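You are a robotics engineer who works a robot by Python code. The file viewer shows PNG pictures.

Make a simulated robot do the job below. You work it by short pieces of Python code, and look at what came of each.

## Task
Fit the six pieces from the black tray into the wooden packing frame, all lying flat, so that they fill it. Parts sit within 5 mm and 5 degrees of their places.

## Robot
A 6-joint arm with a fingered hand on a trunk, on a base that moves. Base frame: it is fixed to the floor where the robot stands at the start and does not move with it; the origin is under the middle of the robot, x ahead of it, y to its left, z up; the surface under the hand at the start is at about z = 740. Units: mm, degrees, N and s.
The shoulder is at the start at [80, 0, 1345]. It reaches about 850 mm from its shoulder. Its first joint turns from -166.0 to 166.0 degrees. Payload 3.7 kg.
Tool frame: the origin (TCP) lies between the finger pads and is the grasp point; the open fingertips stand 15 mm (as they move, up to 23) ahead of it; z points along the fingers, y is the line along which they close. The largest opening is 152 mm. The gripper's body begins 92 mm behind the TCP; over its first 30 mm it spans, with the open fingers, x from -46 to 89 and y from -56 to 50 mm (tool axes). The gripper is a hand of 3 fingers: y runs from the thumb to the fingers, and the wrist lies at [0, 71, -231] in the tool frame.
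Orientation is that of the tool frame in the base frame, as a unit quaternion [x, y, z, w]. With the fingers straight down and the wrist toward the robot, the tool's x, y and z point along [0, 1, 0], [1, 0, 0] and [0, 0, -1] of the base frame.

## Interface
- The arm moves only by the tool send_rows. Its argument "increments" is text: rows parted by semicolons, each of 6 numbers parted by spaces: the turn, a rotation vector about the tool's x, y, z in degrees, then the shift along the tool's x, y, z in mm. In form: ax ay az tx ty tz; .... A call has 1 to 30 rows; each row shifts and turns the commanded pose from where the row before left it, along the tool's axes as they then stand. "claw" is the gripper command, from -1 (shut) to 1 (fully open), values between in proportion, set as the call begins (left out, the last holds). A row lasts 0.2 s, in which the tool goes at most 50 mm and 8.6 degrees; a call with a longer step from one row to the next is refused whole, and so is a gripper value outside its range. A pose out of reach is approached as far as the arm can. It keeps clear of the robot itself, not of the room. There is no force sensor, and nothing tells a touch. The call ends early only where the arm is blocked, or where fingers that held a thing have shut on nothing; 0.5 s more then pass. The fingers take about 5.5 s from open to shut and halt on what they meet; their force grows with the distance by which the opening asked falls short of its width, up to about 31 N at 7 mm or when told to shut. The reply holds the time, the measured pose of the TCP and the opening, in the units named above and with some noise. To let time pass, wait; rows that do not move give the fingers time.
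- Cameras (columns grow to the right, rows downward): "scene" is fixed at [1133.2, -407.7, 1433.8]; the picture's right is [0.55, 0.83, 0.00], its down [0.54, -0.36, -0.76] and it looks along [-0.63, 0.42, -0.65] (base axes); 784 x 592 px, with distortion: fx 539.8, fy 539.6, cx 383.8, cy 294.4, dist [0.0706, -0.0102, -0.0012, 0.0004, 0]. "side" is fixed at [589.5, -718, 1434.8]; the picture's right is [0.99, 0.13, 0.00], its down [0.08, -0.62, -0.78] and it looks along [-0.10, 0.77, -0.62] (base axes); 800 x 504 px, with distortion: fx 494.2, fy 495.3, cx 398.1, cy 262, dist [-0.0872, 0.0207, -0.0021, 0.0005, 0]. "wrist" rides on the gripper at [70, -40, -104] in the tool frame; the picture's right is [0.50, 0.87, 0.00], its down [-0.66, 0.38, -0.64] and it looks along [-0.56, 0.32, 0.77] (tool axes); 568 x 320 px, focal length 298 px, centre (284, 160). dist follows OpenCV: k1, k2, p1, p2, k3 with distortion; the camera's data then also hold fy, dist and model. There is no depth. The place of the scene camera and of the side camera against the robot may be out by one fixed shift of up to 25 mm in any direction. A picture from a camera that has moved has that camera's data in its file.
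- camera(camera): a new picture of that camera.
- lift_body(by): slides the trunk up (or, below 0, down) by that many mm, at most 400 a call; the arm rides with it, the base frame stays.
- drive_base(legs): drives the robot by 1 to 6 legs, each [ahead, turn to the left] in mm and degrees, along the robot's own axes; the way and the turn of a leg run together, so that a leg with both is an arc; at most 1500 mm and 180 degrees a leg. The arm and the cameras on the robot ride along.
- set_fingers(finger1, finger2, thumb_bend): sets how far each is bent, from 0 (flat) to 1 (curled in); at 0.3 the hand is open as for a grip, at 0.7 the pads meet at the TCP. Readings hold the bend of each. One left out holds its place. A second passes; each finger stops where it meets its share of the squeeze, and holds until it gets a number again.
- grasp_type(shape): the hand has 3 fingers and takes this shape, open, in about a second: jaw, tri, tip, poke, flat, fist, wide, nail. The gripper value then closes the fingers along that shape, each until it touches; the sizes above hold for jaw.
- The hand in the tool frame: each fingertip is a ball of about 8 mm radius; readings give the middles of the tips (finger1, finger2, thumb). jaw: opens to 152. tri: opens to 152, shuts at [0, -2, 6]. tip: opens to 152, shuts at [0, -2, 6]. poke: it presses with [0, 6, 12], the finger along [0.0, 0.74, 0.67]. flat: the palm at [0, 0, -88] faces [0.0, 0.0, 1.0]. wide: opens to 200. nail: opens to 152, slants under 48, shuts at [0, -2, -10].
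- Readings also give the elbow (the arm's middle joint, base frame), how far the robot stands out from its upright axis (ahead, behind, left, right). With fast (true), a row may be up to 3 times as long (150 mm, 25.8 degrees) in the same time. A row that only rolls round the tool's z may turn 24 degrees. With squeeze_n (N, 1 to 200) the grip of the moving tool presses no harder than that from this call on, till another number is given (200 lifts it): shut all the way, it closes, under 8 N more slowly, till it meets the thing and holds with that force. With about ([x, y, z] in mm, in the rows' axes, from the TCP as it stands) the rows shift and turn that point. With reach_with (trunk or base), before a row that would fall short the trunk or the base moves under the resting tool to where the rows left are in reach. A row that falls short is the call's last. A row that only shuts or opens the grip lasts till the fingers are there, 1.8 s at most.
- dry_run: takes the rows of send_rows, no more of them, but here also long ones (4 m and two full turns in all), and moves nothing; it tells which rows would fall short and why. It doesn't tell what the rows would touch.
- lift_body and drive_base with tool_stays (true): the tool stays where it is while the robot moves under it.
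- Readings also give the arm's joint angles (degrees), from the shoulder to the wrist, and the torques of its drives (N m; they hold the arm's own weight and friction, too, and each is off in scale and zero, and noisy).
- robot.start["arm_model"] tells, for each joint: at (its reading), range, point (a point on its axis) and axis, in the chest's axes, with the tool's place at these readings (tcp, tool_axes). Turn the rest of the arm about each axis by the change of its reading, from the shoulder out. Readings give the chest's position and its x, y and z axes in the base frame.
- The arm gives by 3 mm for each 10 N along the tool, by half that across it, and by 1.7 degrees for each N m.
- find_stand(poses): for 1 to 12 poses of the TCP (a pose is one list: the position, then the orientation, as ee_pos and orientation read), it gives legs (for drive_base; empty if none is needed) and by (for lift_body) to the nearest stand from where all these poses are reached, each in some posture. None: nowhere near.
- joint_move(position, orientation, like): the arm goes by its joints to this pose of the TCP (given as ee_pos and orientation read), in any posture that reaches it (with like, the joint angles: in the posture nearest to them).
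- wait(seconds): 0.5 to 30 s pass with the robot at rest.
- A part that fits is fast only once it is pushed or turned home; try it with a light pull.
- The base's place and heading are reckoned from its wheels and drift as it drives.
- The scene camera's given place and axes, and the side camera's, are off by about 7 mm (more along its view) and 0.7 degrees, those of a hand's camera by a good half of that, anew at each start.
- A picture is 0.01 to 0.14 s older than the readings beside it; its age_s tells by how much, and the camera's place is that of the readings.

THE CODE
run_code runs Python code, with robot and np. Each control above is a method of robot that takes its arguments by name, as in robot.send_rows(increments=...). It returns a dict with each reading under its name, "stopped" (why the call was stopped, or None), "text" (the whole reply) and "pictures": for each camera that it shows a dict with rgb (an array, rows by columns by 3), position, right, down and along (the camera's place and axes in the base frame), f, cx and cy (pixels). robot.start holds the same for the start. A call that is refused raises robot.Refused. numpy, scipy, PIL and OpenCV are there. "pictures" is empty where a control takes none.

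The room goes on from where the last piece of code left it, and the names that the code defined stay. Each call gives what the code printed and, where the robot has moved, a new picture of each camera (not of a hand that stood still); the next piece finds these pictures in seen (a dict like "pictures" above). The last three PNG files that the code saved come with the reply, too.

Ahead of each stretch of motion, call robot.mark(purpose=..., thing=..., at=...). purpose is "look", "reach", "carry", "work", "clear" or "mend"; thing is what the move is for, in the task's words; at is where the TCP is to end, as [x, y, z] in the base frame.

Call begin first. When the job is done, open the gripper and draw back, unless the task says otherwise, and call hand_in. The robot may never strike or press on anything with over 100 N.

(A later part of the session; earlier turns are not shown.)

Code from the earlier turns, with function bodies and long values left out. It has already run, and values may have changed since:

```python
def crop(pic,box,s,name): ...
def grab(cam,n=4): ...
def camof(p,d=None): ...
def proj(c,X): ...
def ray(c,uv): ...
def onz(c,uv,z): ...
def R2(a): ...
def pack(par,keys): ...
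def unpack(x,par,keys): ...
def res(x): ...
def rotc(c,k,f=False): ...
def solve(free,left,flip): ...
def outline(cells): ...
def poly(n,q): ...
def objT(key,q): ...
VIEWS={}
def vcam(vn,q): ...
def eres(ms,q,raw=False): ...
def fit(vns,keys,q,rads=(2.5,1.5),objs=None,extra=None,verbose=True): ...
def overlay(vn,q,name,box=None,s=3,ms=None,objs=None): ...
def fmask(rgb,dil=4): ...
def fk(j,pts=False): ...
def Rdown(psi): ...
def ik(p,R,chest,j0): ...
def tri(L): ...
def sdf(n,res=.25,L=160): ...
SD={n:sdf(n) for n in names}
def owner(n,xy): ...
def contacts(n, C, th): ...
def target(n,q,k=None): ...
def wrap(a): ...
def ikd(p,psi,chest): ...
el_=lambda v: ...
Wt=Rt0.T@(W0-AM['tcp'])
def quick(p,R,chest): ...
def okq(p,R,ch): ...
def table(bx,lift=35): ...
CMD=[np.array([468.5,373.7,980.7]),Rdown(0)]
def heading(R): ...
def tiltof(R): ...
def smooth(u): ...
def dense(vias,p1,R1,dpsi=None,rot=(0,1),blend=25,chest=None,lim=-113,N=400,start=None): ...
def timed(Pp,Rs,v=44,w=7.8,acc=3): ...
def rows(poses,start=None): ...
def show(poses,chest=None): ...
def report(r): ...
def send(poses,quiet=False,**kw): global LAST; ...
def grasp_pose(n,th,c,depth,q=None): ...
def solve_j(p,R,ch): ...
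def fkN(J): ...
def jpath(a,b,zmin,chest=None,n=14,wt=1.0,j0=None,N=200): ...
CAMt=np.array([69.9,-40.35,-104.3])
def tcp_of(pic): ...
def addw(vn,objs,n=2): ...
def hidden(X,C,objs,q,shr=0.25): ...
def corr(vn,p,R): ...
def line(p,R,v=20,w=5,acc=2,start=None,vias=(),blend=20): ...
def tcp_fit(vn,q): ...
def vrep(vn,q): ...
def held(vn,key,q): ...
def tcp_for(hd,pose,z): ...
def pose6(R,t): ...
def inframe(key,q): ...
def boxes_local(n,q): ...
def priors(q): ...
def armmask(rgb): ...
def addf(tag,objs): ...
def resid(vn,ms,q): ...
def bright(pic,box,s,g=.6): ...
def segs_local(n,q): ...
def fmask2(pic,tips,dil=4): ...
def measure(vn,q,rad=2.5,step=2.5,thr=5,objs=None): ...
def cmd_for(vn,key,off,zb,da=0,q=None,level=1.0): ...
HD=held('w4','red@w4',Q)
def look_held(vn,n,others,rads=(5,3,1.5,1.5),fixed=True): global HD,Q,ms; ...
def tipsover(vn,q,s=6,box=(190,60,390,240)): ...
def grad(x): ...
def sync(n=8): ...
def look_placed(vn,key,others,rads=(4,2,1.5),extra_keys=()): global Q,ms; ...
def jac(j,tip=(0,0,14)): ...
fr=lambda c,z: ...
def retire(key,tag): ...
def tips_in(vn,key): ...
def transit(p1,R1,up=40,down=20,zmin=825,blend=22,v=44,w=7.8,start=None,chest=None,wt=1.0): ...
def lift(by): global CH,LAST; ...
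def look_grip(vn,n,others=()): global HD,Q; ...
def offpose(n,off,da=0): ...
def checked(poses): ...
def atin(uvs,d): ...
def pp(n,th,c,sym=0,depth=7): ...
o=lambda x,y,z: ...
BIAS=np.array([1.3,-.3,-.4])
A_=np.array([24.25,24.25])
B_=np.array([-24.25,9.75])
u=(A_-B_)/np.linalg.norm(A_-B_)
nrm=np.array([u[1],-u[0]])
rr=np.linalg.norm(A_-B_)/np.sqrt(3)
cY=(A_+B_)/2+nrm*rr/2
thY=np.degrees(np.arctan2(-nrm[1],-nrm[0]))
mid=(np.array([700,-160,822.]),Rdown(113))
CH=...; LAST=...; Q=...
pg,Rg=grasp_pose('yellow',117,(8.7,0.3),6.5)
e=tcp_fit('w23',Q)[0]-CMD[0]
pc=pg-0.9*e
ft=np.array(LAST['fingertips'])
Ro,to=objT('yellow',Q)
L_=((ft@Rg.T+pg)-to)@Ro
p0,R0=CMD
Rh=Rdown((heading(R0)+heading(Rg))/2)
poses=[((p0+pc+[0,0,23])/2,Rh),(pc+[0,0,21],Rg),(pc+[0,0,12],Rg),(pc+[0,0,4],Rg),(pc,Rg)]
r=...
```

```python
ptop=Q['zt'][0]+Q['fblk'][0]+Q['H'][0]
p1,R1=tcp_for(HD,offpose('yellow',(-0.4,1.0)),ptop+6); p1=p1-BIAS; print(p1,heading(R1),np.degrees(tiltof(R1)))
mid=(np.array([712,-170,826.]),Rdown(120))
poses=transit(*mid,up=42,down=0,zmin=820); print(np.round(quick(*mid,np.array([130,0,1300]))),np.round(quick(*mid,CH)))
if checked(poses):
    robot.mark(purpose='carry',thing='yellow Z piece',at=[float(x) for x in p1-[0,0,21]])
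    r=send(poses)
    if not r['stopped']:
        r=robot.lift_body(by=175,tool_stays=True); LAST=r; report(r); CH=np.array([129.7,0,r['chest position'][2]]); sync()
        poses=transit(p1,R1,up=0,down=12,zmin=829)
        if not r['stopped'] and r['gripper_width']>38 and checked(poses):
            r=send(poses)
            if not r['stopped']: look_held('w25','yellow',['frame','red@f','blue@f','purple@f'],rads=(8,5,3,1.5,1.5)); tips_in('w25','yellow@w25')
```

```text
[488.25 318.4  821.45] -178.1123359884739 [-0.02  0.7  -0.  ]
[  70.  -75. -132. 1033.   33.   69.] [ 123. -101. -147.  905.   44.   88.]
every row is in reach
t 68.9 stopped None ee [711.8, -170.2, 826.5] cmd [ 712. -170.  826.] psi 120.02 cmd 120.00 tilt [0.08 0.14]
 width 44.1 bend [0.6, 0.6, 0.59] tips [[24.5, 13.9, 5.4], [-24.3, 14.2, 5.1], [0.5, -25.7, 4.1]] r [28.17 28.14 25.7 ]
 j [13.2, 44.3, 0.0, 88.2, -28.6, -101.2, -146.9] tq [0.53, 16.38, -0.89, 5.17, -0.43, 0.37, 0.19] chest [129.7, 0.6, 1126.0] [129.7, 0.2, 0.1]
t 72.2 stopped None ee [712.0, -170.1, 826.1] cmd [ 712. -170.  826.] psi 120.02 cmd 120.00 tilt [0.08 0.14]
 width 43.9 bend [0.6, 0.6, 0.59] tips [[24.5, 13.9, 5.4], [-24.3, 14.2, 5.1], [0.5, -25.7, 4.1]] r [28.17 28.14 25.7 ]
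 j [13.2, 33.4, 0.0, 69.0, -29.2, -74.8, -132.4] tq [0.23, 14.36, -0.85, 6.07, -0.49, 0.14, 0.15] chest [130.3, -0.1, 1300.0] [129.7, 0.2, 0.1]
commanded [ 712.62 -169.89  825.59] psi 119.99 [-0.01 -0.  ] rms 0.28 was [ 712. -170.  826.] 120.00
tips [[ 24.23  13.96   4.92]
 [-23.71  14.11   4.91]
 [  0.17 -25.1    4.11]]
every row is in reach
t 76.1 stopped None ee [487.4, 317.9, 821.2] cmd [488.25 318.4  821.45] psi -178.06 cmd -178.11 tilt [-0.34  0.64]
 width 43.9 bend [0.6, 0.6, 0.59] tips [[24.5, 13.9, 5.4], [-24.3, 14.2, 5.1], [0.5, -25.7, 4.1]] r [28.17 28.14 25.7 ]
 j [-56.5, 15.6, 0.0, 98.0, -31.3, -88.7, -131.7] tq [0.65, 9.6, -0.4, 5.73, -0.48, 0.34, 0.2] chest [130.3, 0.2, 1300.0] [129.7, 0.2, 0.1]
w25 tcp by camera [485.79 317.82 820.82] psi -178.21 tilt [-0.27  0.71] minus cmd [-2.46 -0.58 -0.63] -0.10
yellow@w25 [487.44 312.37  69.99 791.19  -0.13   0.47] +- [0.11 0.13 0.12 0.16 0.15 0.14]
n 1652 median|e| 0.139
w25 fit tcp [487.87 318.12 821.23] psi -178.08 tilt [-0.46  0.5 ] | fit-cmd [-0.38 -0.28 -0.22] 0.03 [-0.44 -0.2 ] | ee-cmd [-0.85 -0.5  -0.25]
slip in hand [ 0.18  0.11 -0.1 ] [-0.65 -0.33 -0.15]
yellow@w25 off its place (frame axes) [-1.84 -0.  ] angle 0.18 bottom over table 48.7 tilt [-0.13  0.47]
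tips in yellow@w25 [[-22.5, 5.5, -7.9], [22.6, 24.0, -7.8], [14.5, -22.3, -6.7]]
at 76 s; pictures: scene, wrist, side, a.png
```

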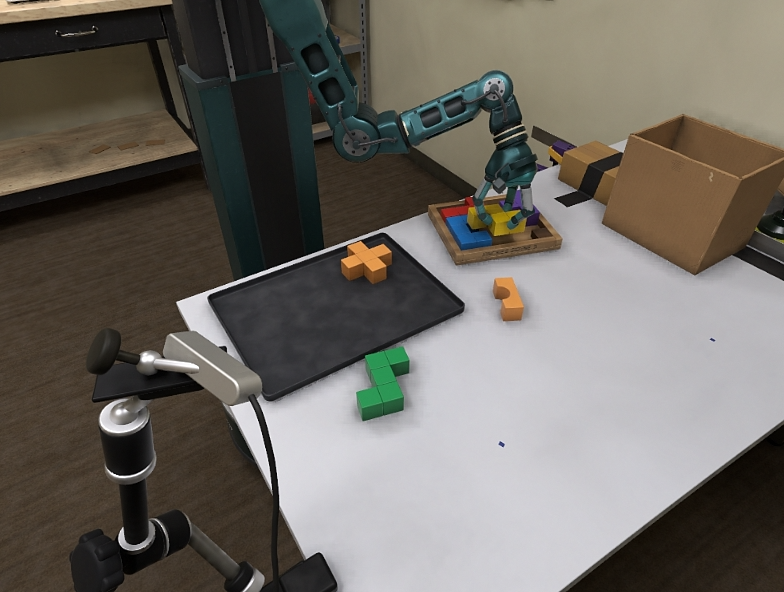

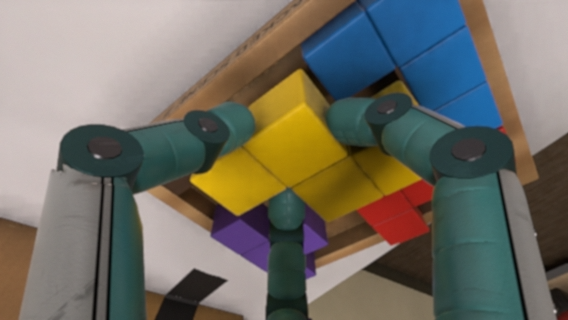

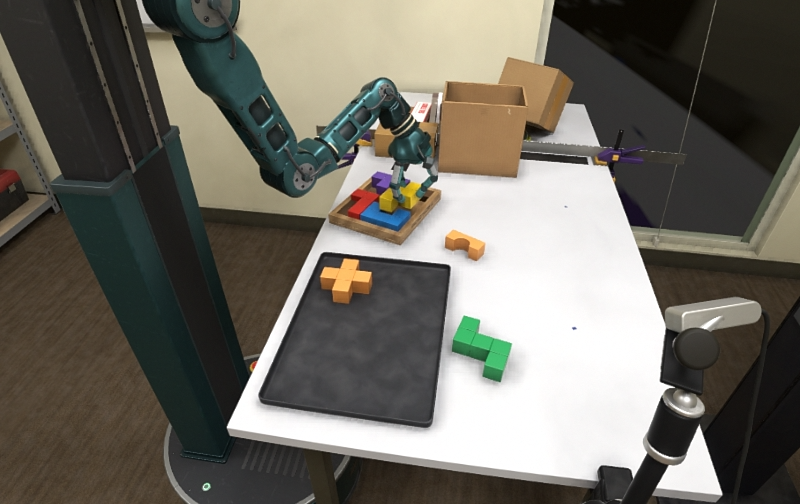

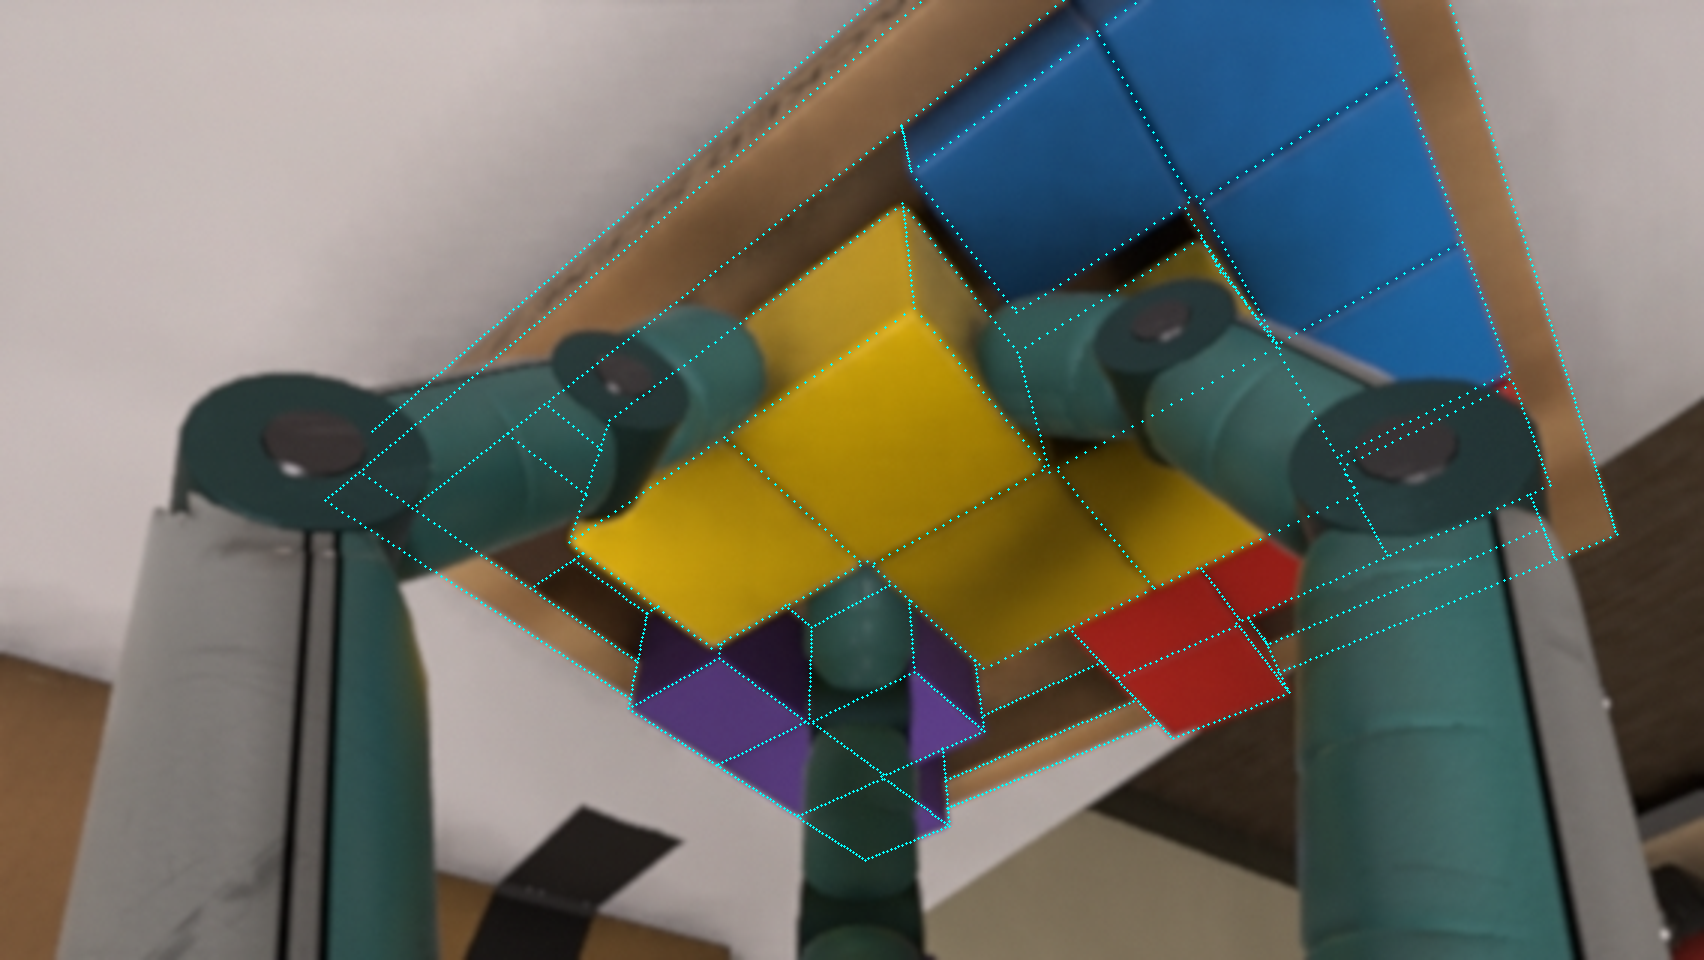

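```python
OTH=['frame','red@f','blue@f','purple@f']
pa,Ra=cmd_for('w25','yellow@w25',(-0.4,0),46); pb,Rb=cmd_for('w25','yellow@w25',(-0.2,-1.2),29.5)
r=send([(pa,Ra)]+line(pb,Rb,v=5,start=(pa,Ra)))
if not r['stopped']:
    look_held('w26','yellow',OTH); tips_in('w26','yellow@w26')
```

```text
t 77.8 stopped None ee [489.1, 316.0, 800.9] cmd [489.13 316.59 802.34] psi -178.22 cmd -178.29 tilt [0.24 0.41]
 width 43.4 bend [0.6, 0.6, 0.59] tips [[24.5, 13.9, 5.4], [-24.3, 14.2, 5.1], [0.5, -25.7, 4.1]] r [28.17 28.14 25.7 ]
 j [-56.1, 14.4, 0.0, 95.3, -31.3, -84.7, -129.7] tq [0.08, 9.9, -0.63, 6.19, -0.53, 0.26, 0.18] chest [130.2, 0.2, 1300.0] [129.7, 0.2, 0.1]
w26 tcp by camera [488.97 315.62 799.87] psi -178.20 tilt [0.07 0.39] minus cmd [-0.16 -0.98 -2.47] 0.09
yellow@w26 [489.21 311.28  69.88 770.93   0.45   0.51] +- [0.13 0.18 0.13 0.19 0.19 0.15]
n 1657 median|e| 0.162
w26 fit tcp [489.81 316.57 801.34] psi -178.10 tilt [0.03 0.23] | fit-cmd [ 0.68 -0.03 -1.  ] 0.19 [-0.09 -0.  ] | ee-cmd [-0.03 -0.59 -1.44]
slip in hand [-0.22  0.31  0.32] [-0.31 -0.1   0.09]
yellow@w26 off its place (frame axes) [ 0.19 -0.38] angle 0.06 bottom over table 28.6 tilt [0.45 0.51]
tips in yellow@w26 [[-22.6, 5.3, -7.6], [22.5, 23.8, -7.7], [14.5, -22.4, -6.3]]
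at 78 s; pictures: scene, wrist, side, a.png
```

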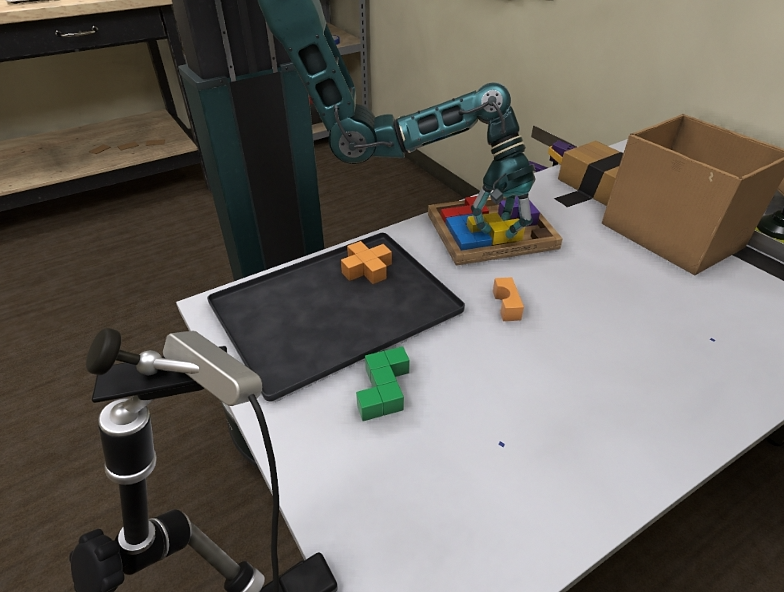

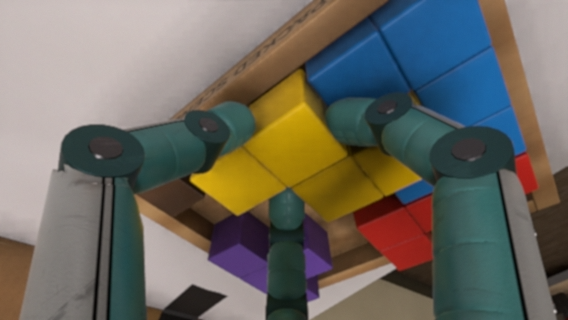

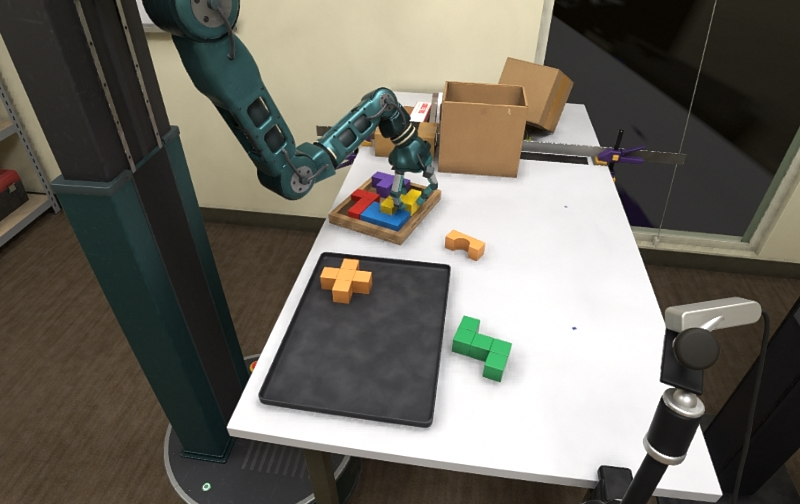

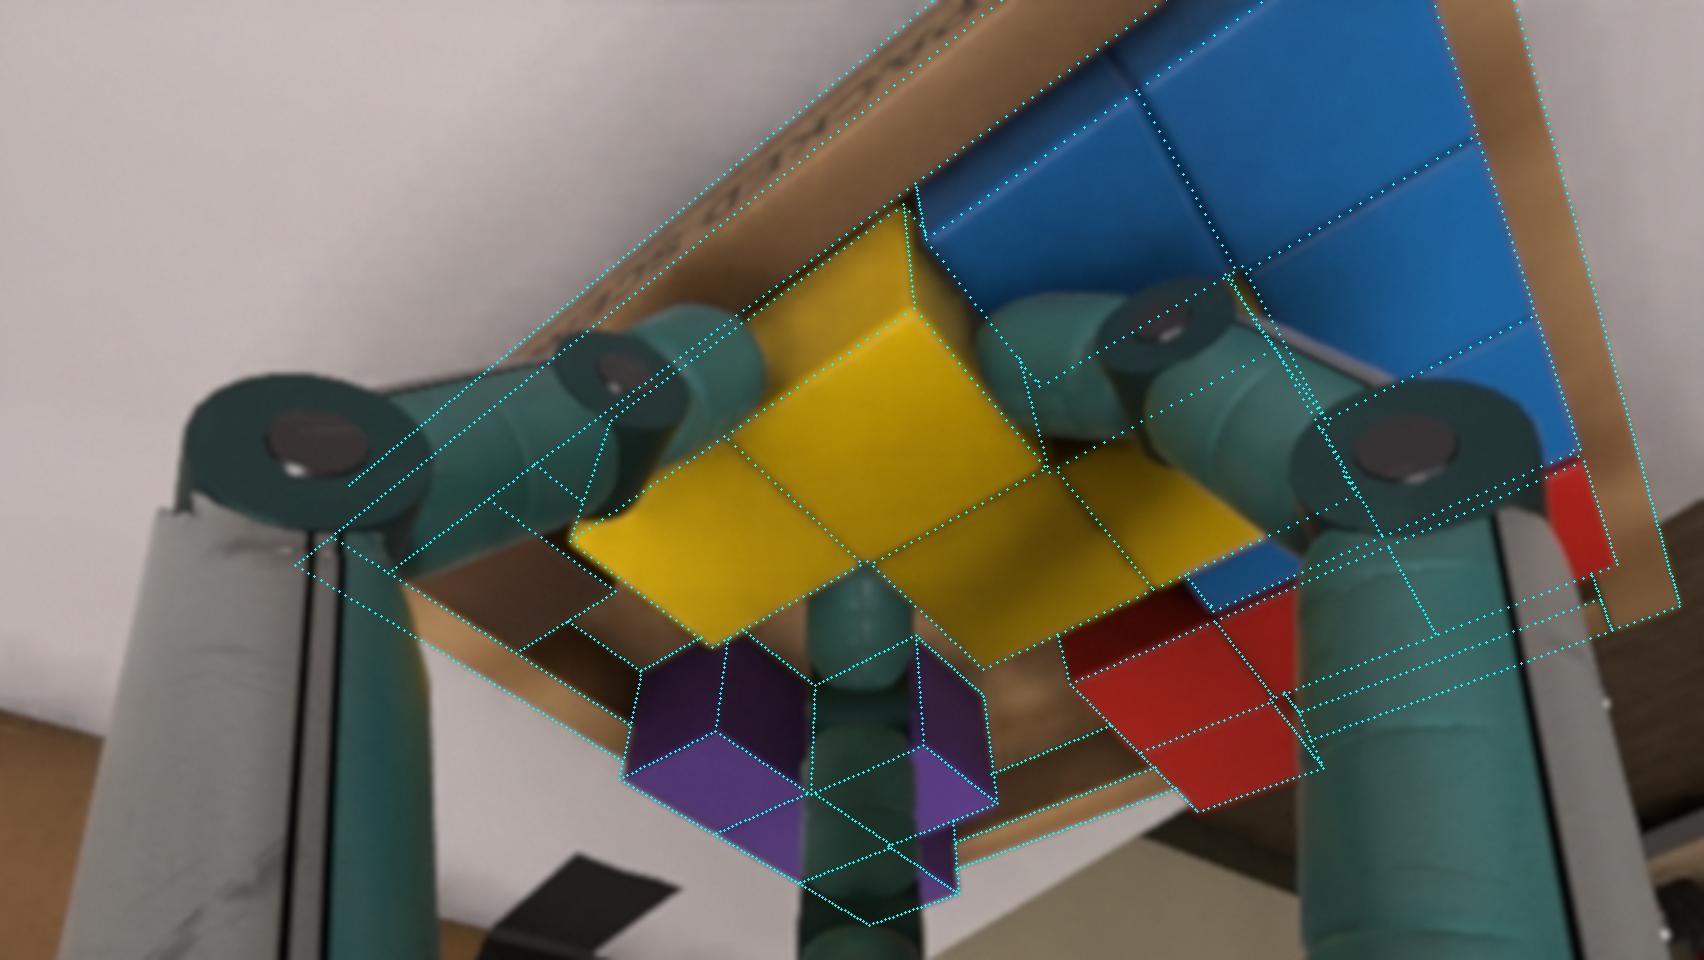

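```python
pa,Ra=cmd_for('w26','yellow@w26',(-0.3,-1.6),27.2)
send([(pa,Ra)],quiet=True)
robot.mark(purpose='clear',thing='yellow Z piece',at=[float(x) for x in pa+[0,0,25]])
r=send([(pa,Ra)],claw=-0.22)
Q['yellow@f']=target('yellow',Q); retire('blue@f','26'); look_placed('w27','yellow@f',OTH,extra_keys=['blue@f']); tips_in('w27','yellow@f')
```

```text
t 79.7 stopped None ee [486.8, 315.5, 800.8] cmd [487.98 315.84 801.14] psi -178.22 cmd -178.35 tilt [-0.32 -0.17]
 width 57.6 bend [0.55, 0.55, 0.55] tips [[32.2, 19.5, 6.3], [-32.4, 18.9, 6.3], [0.3, -36.6, 6.4]] r [37.64 37.51 36.6 ]
 j [-56.7, 14.2, 0.0, 95.3, -32.3, -84.7, -129.3] tq [0.43, 9.56, -0.28, 5.13, -0.54, 0.23, 0.11] chest [130.2, 0.2, 1300.0] [129.7, 0.2, 0.1]
w27 tcp by camera [487.31 315.3  800.15] psi -178.24 tilt [-0.34 -0.32] minus cmd [-0.68 -0.54 -0.99] 0.11
frame moved [-0.23 -0.14  0.09]
yellow@f [489.37 311.89  69.64] +- [0.09 0.11 0.11]
blue@f [433.14 258.62 -20.2 ] +- [0.1  0.07 0.08]
n 1688 median|e| 0.162
w27 fit tcp [488.42 315.64 800.54] psi -178.20 tilt [-0.32 -0.43] | fit-cmd [ 0.44 -0.21 -0.6 ] 0.15 [ 0.02 -0.15] | ee-cmd [-1.18 -0.34 -0.34]
yellow@f off its place (frame axes) [0.14 0.32] angle -0.17 bottom over table 9.6 tilt 
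blue@f off its place (frame axes) [-0.24 -1.1 ] angle -0.01 bottom over table 9.6 tilt 
tips in yellow@f [[-34.0, 8.1, 9.4], [26.0, 31.9, 9.1], [16.7, -31.9, 9.6]]
at 80 s; pictures: scene, wrist, side, a.png
```

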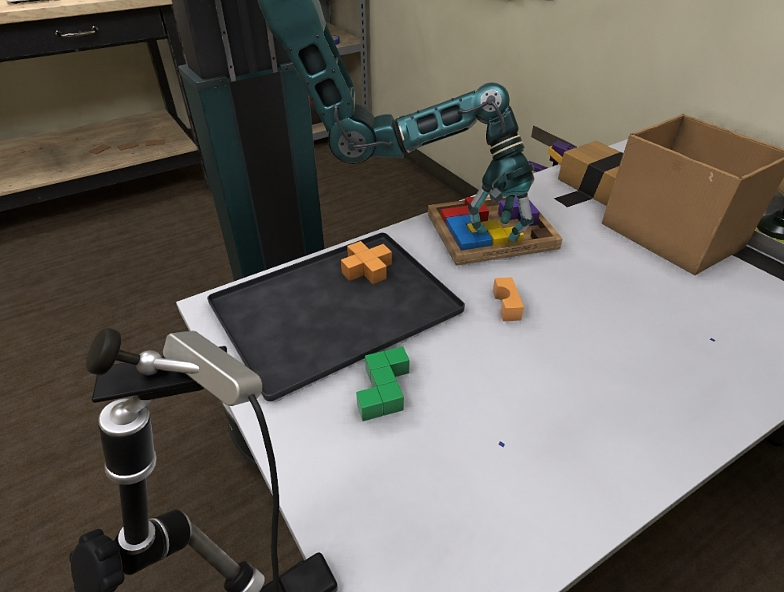

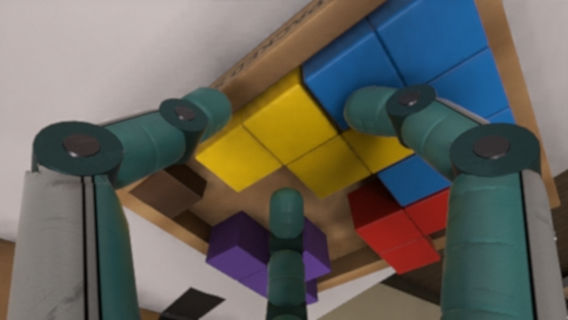

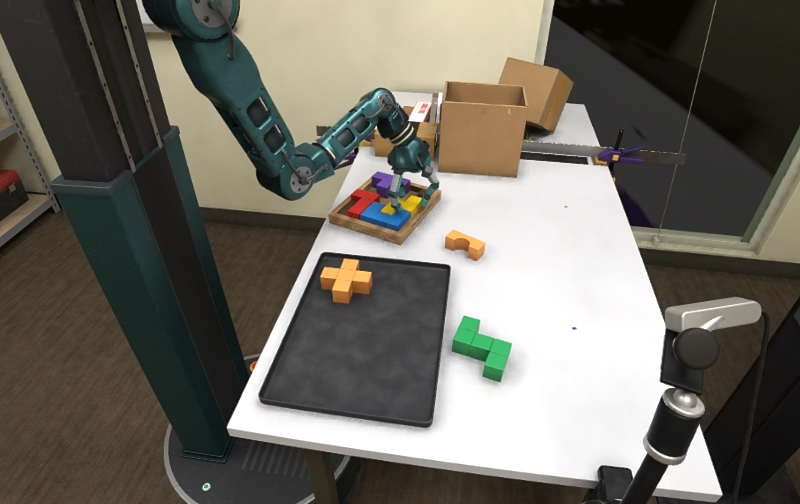

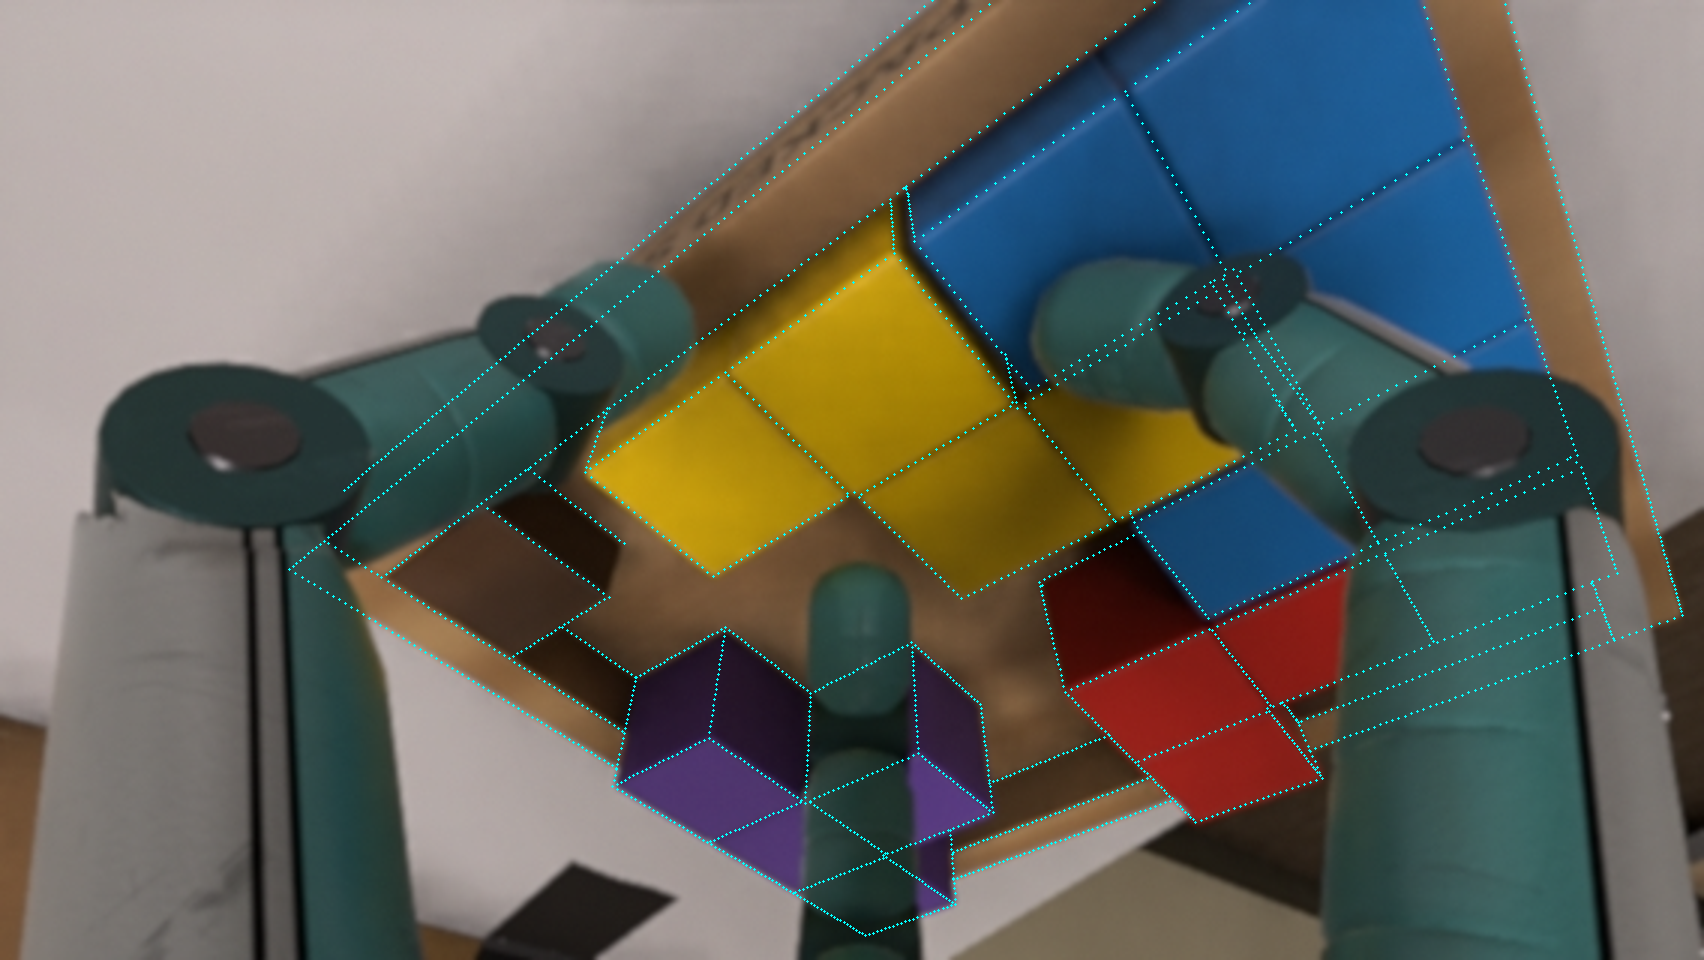

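```python
OTH.append('yellow@f')
send(line(CMD[0]+[0,0,20],Rdown(heading(CMD[1])),v=14),claw=0.37,quiet=True)
pg,Rg=grasp_pose('orange',165,(10.6,10.6),7)
robot.mark(purpose='reach',thing='orange cross piece',at=[float(x) for x in pg])
r=robot.drive_base(legs=[[-50,0]]); LAST=r; report(r); sync(); CH=np.array(r['chest position'],float)
BIAS=np.array([.4,-.2,-.6])
poses=transit(pg+[0,0,28]-BIAS,Rg,up=0,down=4,zmin=812)
if checked(poses+line(pg,Rg,start=poses[-1])):
    r=send(poses)
    addw('w28',['orange']+OTH); Q,ms=fit(['w28'],['d_w28'],Q,rads=(8,4,2,1.5)); vrep('w28',Q); tips_in('w28','orange'); overlay('w28',Q,'a.png')
```

```text
t 82.1 stopped None ee [436.0, 316.3, 821.7] cmd [487.98 315.84 821.14] psi -178.22 cmd -178.35 tilt [0. 0.]
 width 102.4 bend [0.43, 0.43, 0.43] tips [[51.6, 30.4, 5.7], [-51.8, 29.8, 6.3], [0.2, -60.9, 6.0]] r [59.89 59.76 60.9 ]
 j [-56.5, 15.0, 0.0, 98.5, -31.5, -88.1, -131.4] tq [0.69, 9.74, -0.64, 5.3, -0.65, 0.31, 0.19] chest [77.8, 0.4, 1300.1] [82.5, 4.1, 0.2]
commanded [438.86 316.09 820.54] psi -178.24 [0.01 0.17] rms 0.24 was [487.98 315.84 821.14] -178.35
tips [[ 52.37  30.08   5.95]
 [-52.08  30.13   5.99]
 [  0.04 -61.04   6.09]]
every row is in reach
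t 84.5 stopped None ee [401.9, 60.1, 806.2] cmd [401.46  60.41 806.06] psi 163.74 cmd 163.51 tilt [ 0.23 -0.11]
 width 102.4 bend [0.43, 0.43, 0.43] tips [[51.6, 30.4, 5.7], [-51.8, 29.8, 6.3], [0.2, -60.9, 6.0]] r [59.89 59.76 60.9 ]
 j [-24.4, -16.6, 0.0, 130.5, -24.9, -82.1, -143.0] tq [-0.05, 2.36, -0.45, 5.18, -0.55, 0.25, 0.3] chest [82.3, 0.5, 1300.9] [82.7, 4.1, 0.2]
w28 tcp by camera [401.45  60.05 805.88] psi 163.82 tilt [ 0.15 -0.06] minus cmd [-0.01 -0.37 -0.18] 0.31
n 694 median|e| 0.191
w28 fit tcp [402.2   60.44 805.47] psi 163.80 tilt [ 0.08 -0.25] | fit-cmd [ 0.74  0.03 -0.59] 0.29 [ 0.08 -0.25] | ee-cmd [ 0.44 -0.31  0.14]
tips in orange [[-31.6, -31.3, 21.1], [-4.7, 68.5, 20.7], [69.8, -4.8, 21.2]]
at 84 s; pictures: scene, wrist, side, a.png
```

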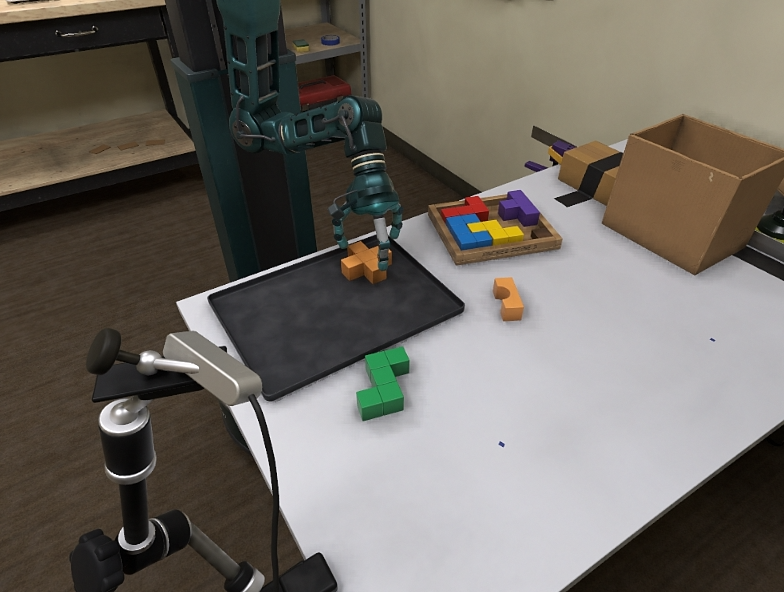

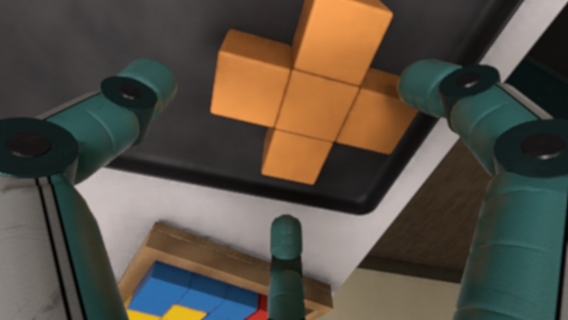

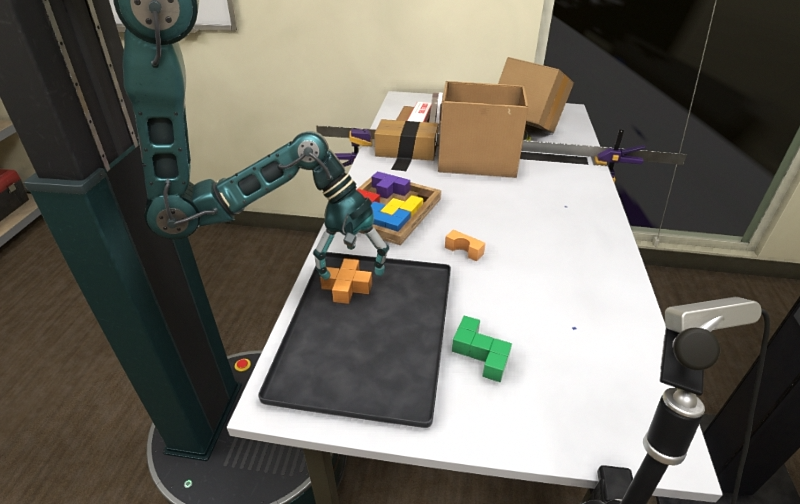

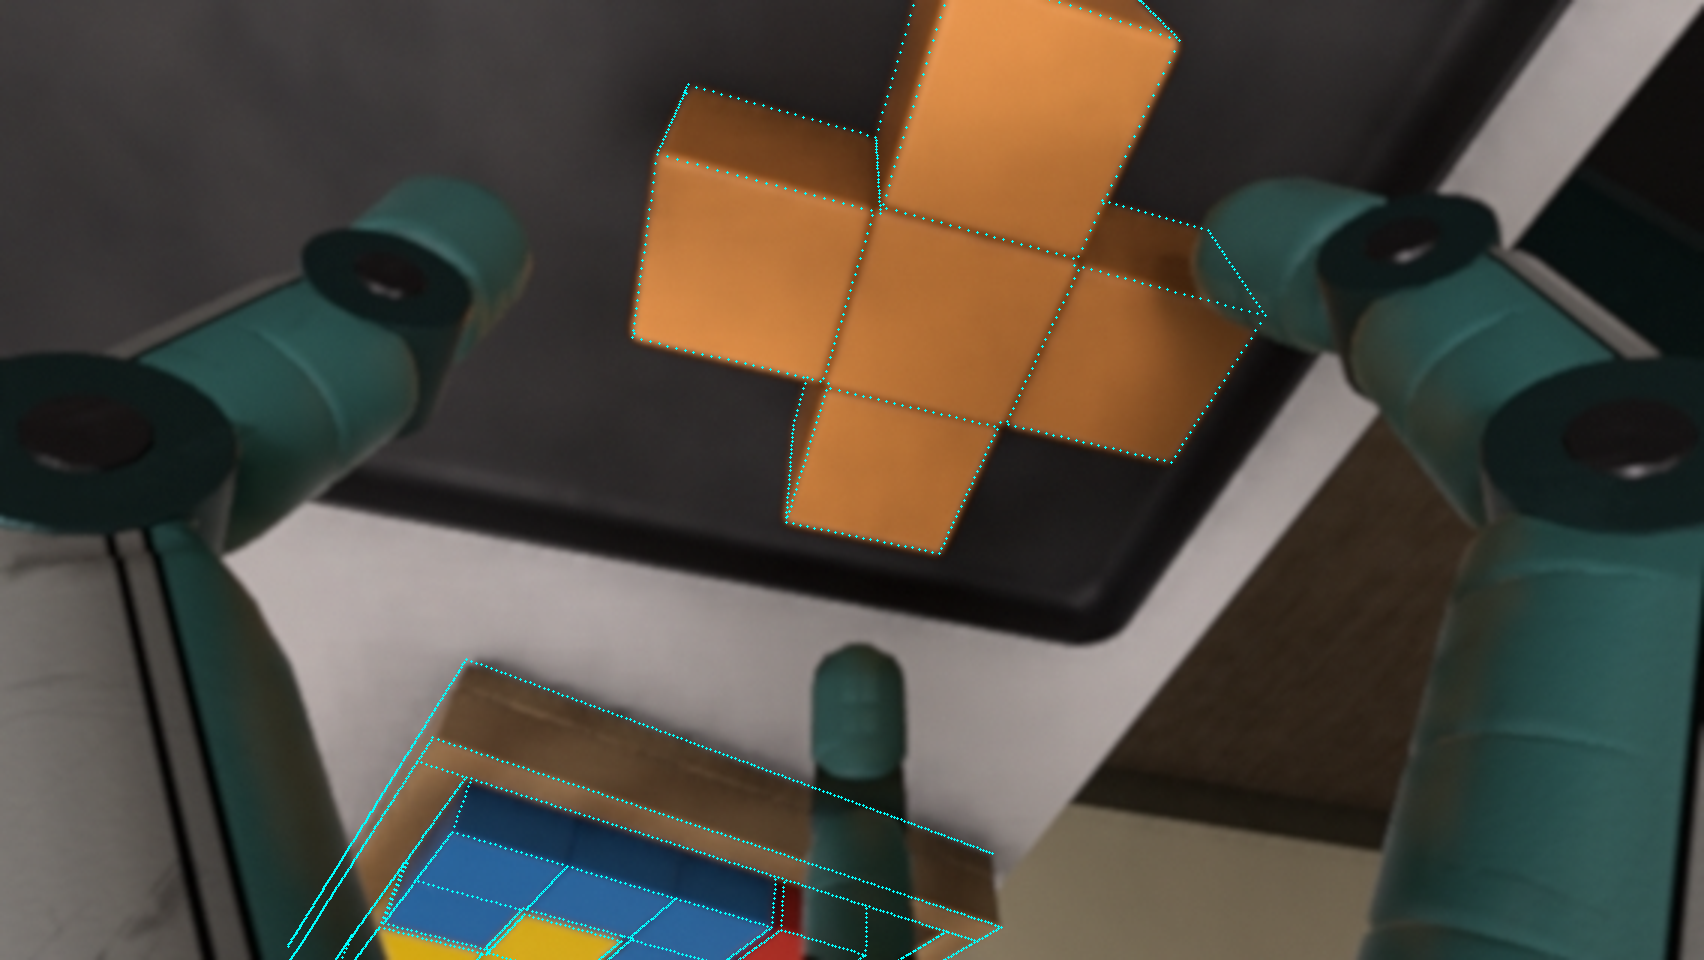

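```python
CH=np.array([81.5,.5,1300.5])
e=tcp_fit('w28',Q)[0]-CMD[0]; pc=pg-0.9*e+[0,0,.4]
send(line(pc,Rg,v=14),quiet=True)
r=send([(pc,Rg)],claw=-0.13,squeeze_n=14)
look_grip('w29','orange')
p1,R1=tcp_for(HD,offpose('orange',(-0.3,0.4)),ptop+6); p1=p1-BIAS; print(p1,heading(R1),np.degrees(tiltof(R1)))
poses=transit(p1,R1,up=42,down=12,zmin=829); show(poses); checked(poses)
```

```text
t 86.7 stopped None ee [401.9, 60.4, 778.6] cmd [401.2   60.19 778.39] psi 163.74 cmd 163.51 tilt [ 0.07 -0.09]
 width 76.4 bend [0.49, 0.5, 0.5] tips [[41.0, 24.2, 5.4], [-40.1, 23.5, 6.3], [0.5, -47.1, 5.8]] r [47.61 46.48 47.1 ]
 j [-24.7, -17.8, 0.0, 125.2, -25.6, -76.4, -139.9] tq [0.41, 1.99, -0.9, 5.76, -0.49, 0.31, 0.2] chest [82.3, 0.5, 1300.9] [82.7, 4.1, 0.2]
w29 tcp by camera [402.53  59.05 778.41] psi 163.73 tilt [-0.03 -0.15] minus cmd [ 1.33 -1.14  0.02] 0.21
orange@w29 [391.8   48.03  -1.46 746.18   0.69   0.27] +- [1.12 1.09 0.26 0.96 0.28 0.27]
n 472 median|e| 0.177
w29 fit tcp [402.53  59.05 778.41] psi 163.73 tilt [-0.03 -0.15] | fit-cmd [ 1.33 -1.14  0.02] 0.21 [-0.03 -0.15] | ee-cmd [0.7  0.21 0.21]
moved by the grip [ 0.81 -1.86  0.03  0.4   0.69  0.27]
tips in orange@w29 [[-23.6, -21.8, -5.8], [-2.1, 56.4, -7.5], [55.7, -0.9, -5.8]]
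[493.84 395.37 823.61] 144.9955723970468 [-0.82 -0.17 -0.  ]
[401.  60. 787.] psi 164 tilt 0.0 [ 267.  -78. -140.  965.  -18.  127.]
[401.  61. 805.] psi 164 tilt 0.0 [ 281.  -82. -142.  964.  -17.  130.]
[408.  73. 825.] psi 164 tilt 0.3 [ 291.  -87. -142.  961.  -14.  132.]
[421. 104. 832.] psi 164 tilt 0.5 [ 279.  -91. -139.  958.   -9.  129.]
[437. 145. 835.] psi 163 tilt 0.3 [ 254.  -95. -135.  959.   -2.  124.]
[450. 187. 835.] psi 160 tilt 0.2 [ 222.  -98. -129.  963.    4.  116.]
[462. 229. 834.] psi 157 tilt 0.1 [ 187. -100. -123.  973.   11.  107.]
[473. 271. 833.] psi 154 tilt 0.2 [ 150. -101. -116.  987.   18.   97.]
[483. 314. 832.] psi 151 tilt 0.3 [ 111. -101. -108. 1007.   25.   85.]
[489. 348. 832.] psi 148 tilt 0.5 [  80. -100. -102. 1028.   32.   74.]
[492. 374. 833.] psi 146 tilt 0.7 [  57.  -99.  -97. 1049.   37.   64.]
[493. 391. 831.] psi 145 tilt 0.8 [  41.  -97.  -93. 1064.   41.   56.]
[494. 395. 824.] psi 145 tilt 0.8 [  34.  -96.  -91. 1069.   42.   52.]
every row is in reach
at 87 s; pictures: scene, wrist, side, a.png
```

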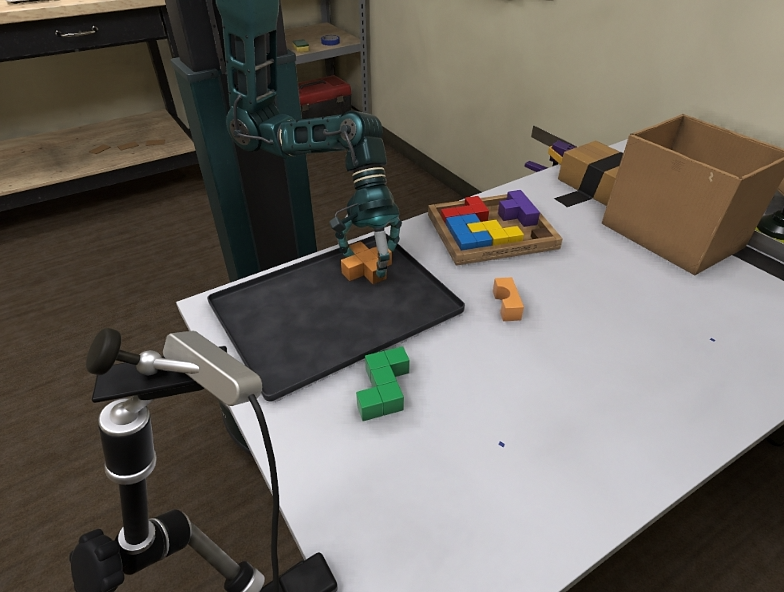

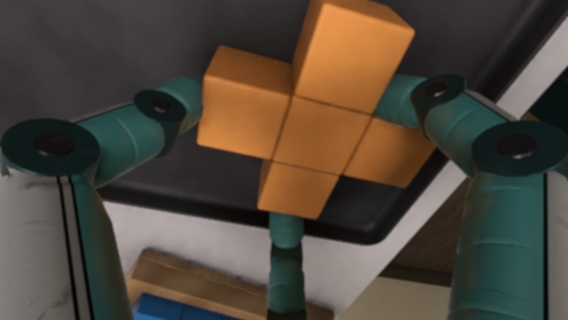

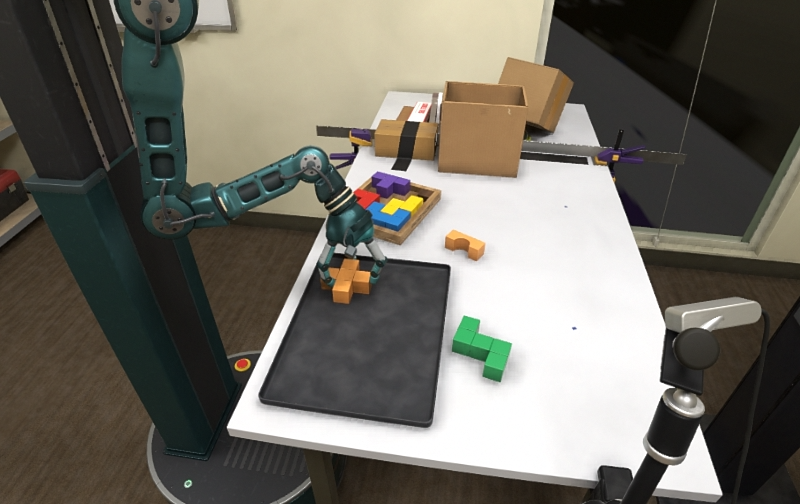

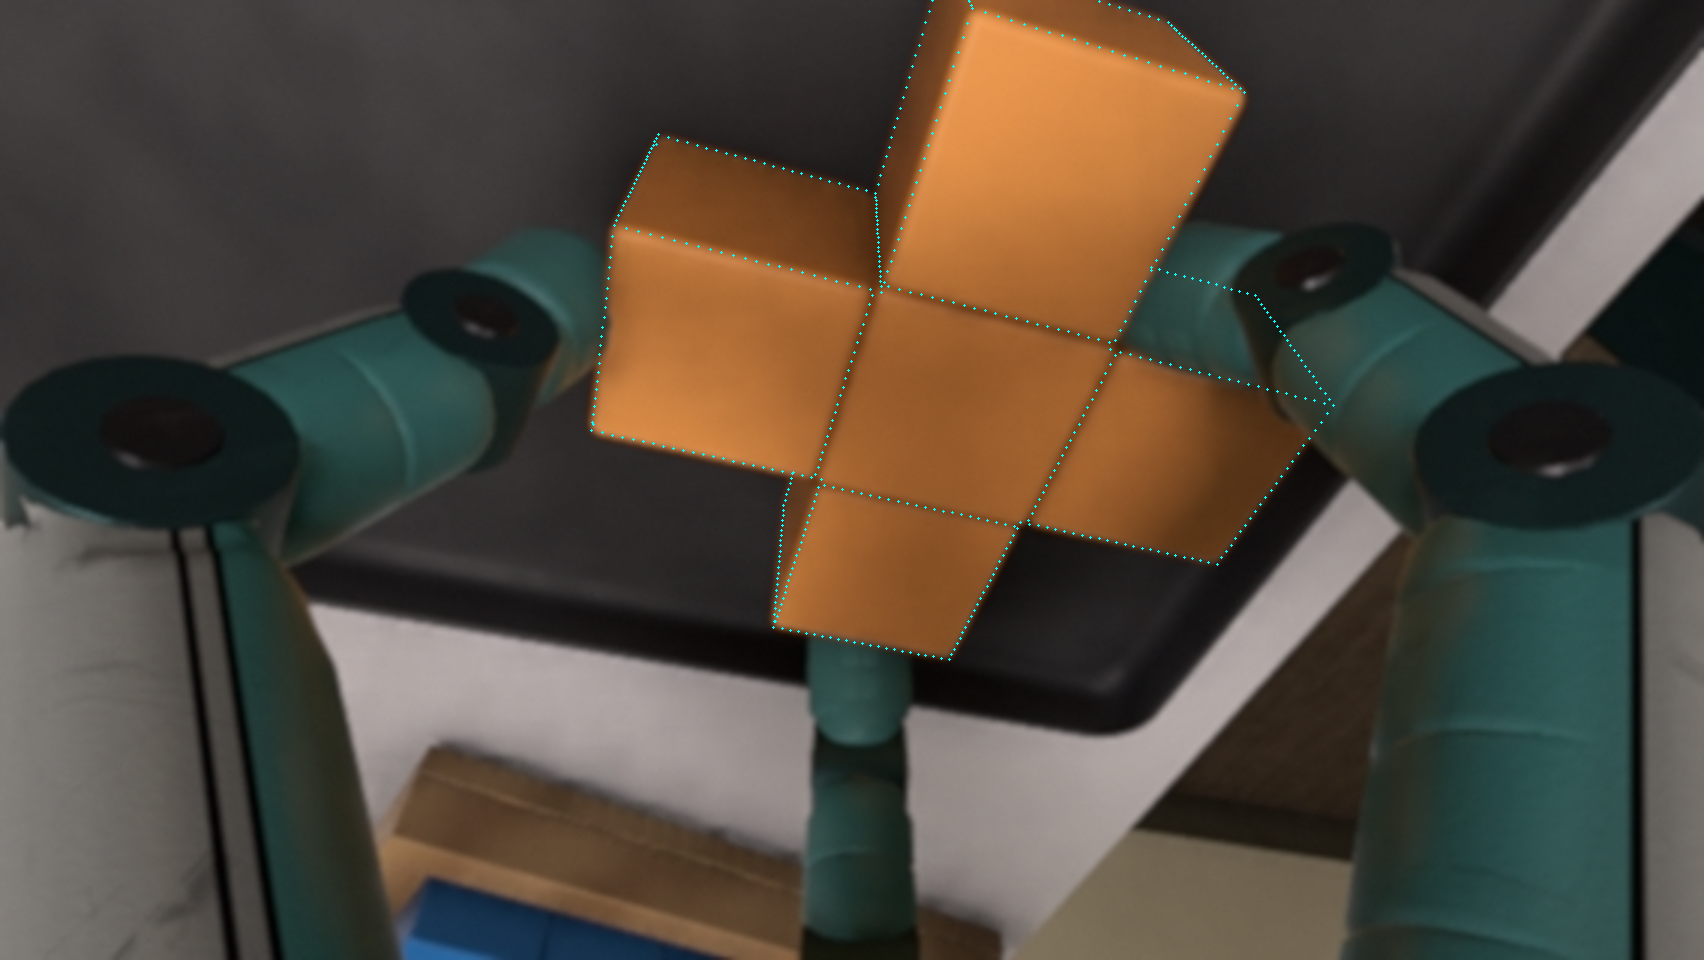

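```python
robot.mark(purpose='carry',thing='orange cross piece',at=[float(x) for x in p1-[0,0,37]])
r=send(poses)
if not r['stopped']:
    look_held('w30','orange',OTH,rads=(8,5,3,1.5,1.5)); tips_in('w30','orange@w30')
    vs=[v for v in VIEWS if v.lstrip('wscenid').isdigit() and int(v.lstrip('wscenid'))>=22]; print(vs)
    Q,ms=fit(vs,['purple@f','yellow@f','blue@f','orange@w30']+['d_'+v for v in vs if v[0]=='w'],Q,rads=(1.5,),verbose=False)
    for k in OTH[1:]+['orange@w30']: inframe(k,Q)
```

```text
t 89.8 stopped None ee [493.0, 394.6, 823.7] cmd [493.84 395.37 823.61] psi 144.87 cmd 145.00 tilt [-0.92  0.04]
 width 76.3 bend [0.49, 0.5, 0.5] tips [[41.0, 24.2, 5.4], [-40.1, 23.5, 6.3], [0.5, -47.1, 5.8]] r [47.61 46.48 47.1 ]
 j [-58.0, 41.9, 0.0, 52.3, -40.7, -95.8, -90.9] tq [0.88, 15.07, -0.34, 5.86, -0.68, -0.16, 0.14] chest [82.4, 0.9, 1300.9] [82.6, 4.1, 0.2]
w30 tcp by camera [493.83 393.54 821.84] psi 144.96 tilt [-0.9   0.03] minus cmd [-0.   -1.82 -1.76] -0.04
orange@w30 [480.46 387.41 -20.4  790.74  -0.79   0.12] +- [0.11 0.12 0.08 0.14 0.13 0.12]
n 1640 median|e| 0.181
w30 fit tcp [494.13 395.04 822.87] psi 144.88 tilt [-1.04 -0.24] | fit-cmd [ 0.29 -0.33 -0.74] -0.12 [-0.23 -0.07] | ee-cmd [-0.84 -0.77  0.09]
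slip in hand [ 0.11 -0.06  0.  ] [0.17 0.57 0.08]
orange@w30 off its place (frame axes) [-0.27  0.04] angle -0.21 bottom over table 48.2 tilt [-0.79  0.12]
tips in orange@w30 [[-23.5, -22.0, -6.0], [-2.2, 56.2, -6.9], [55.7, -1.0, -5.9]]
['w22', 'scene22', 'side22', 'w23', 'w24', 'w25', 'scene25', 'side25', 'w26', 'scene26', 'side26', 'w27', 'scene27', 'side27', 'w28', 'w29', 'w30', 'scene30', 'side30']
red@f off its place (frame axes) [-1.48 -1.1 ] angle -0.06 bottom over table 9.6 tilt 
blue@f off its place (frame axes) [-0.2  -1.13] angle -0.02 bottom over table 9.6 tilt 
purple@f off its place (frame axes) [-1.09  0.84] angle 0.01 bottom over table 9.6 tilt 
yellow@f off its place (frame axes) [0.21 0.21] angle -0.25 bottom over table 9.6 tilt 
orange@w30 off its place (frame axes) [-0.27  0.01] angle -0.21 bottom over table 48.2 tilt [-0.75  0.14]
at 90 s; pictures: scene, wrist, side, a.png
```

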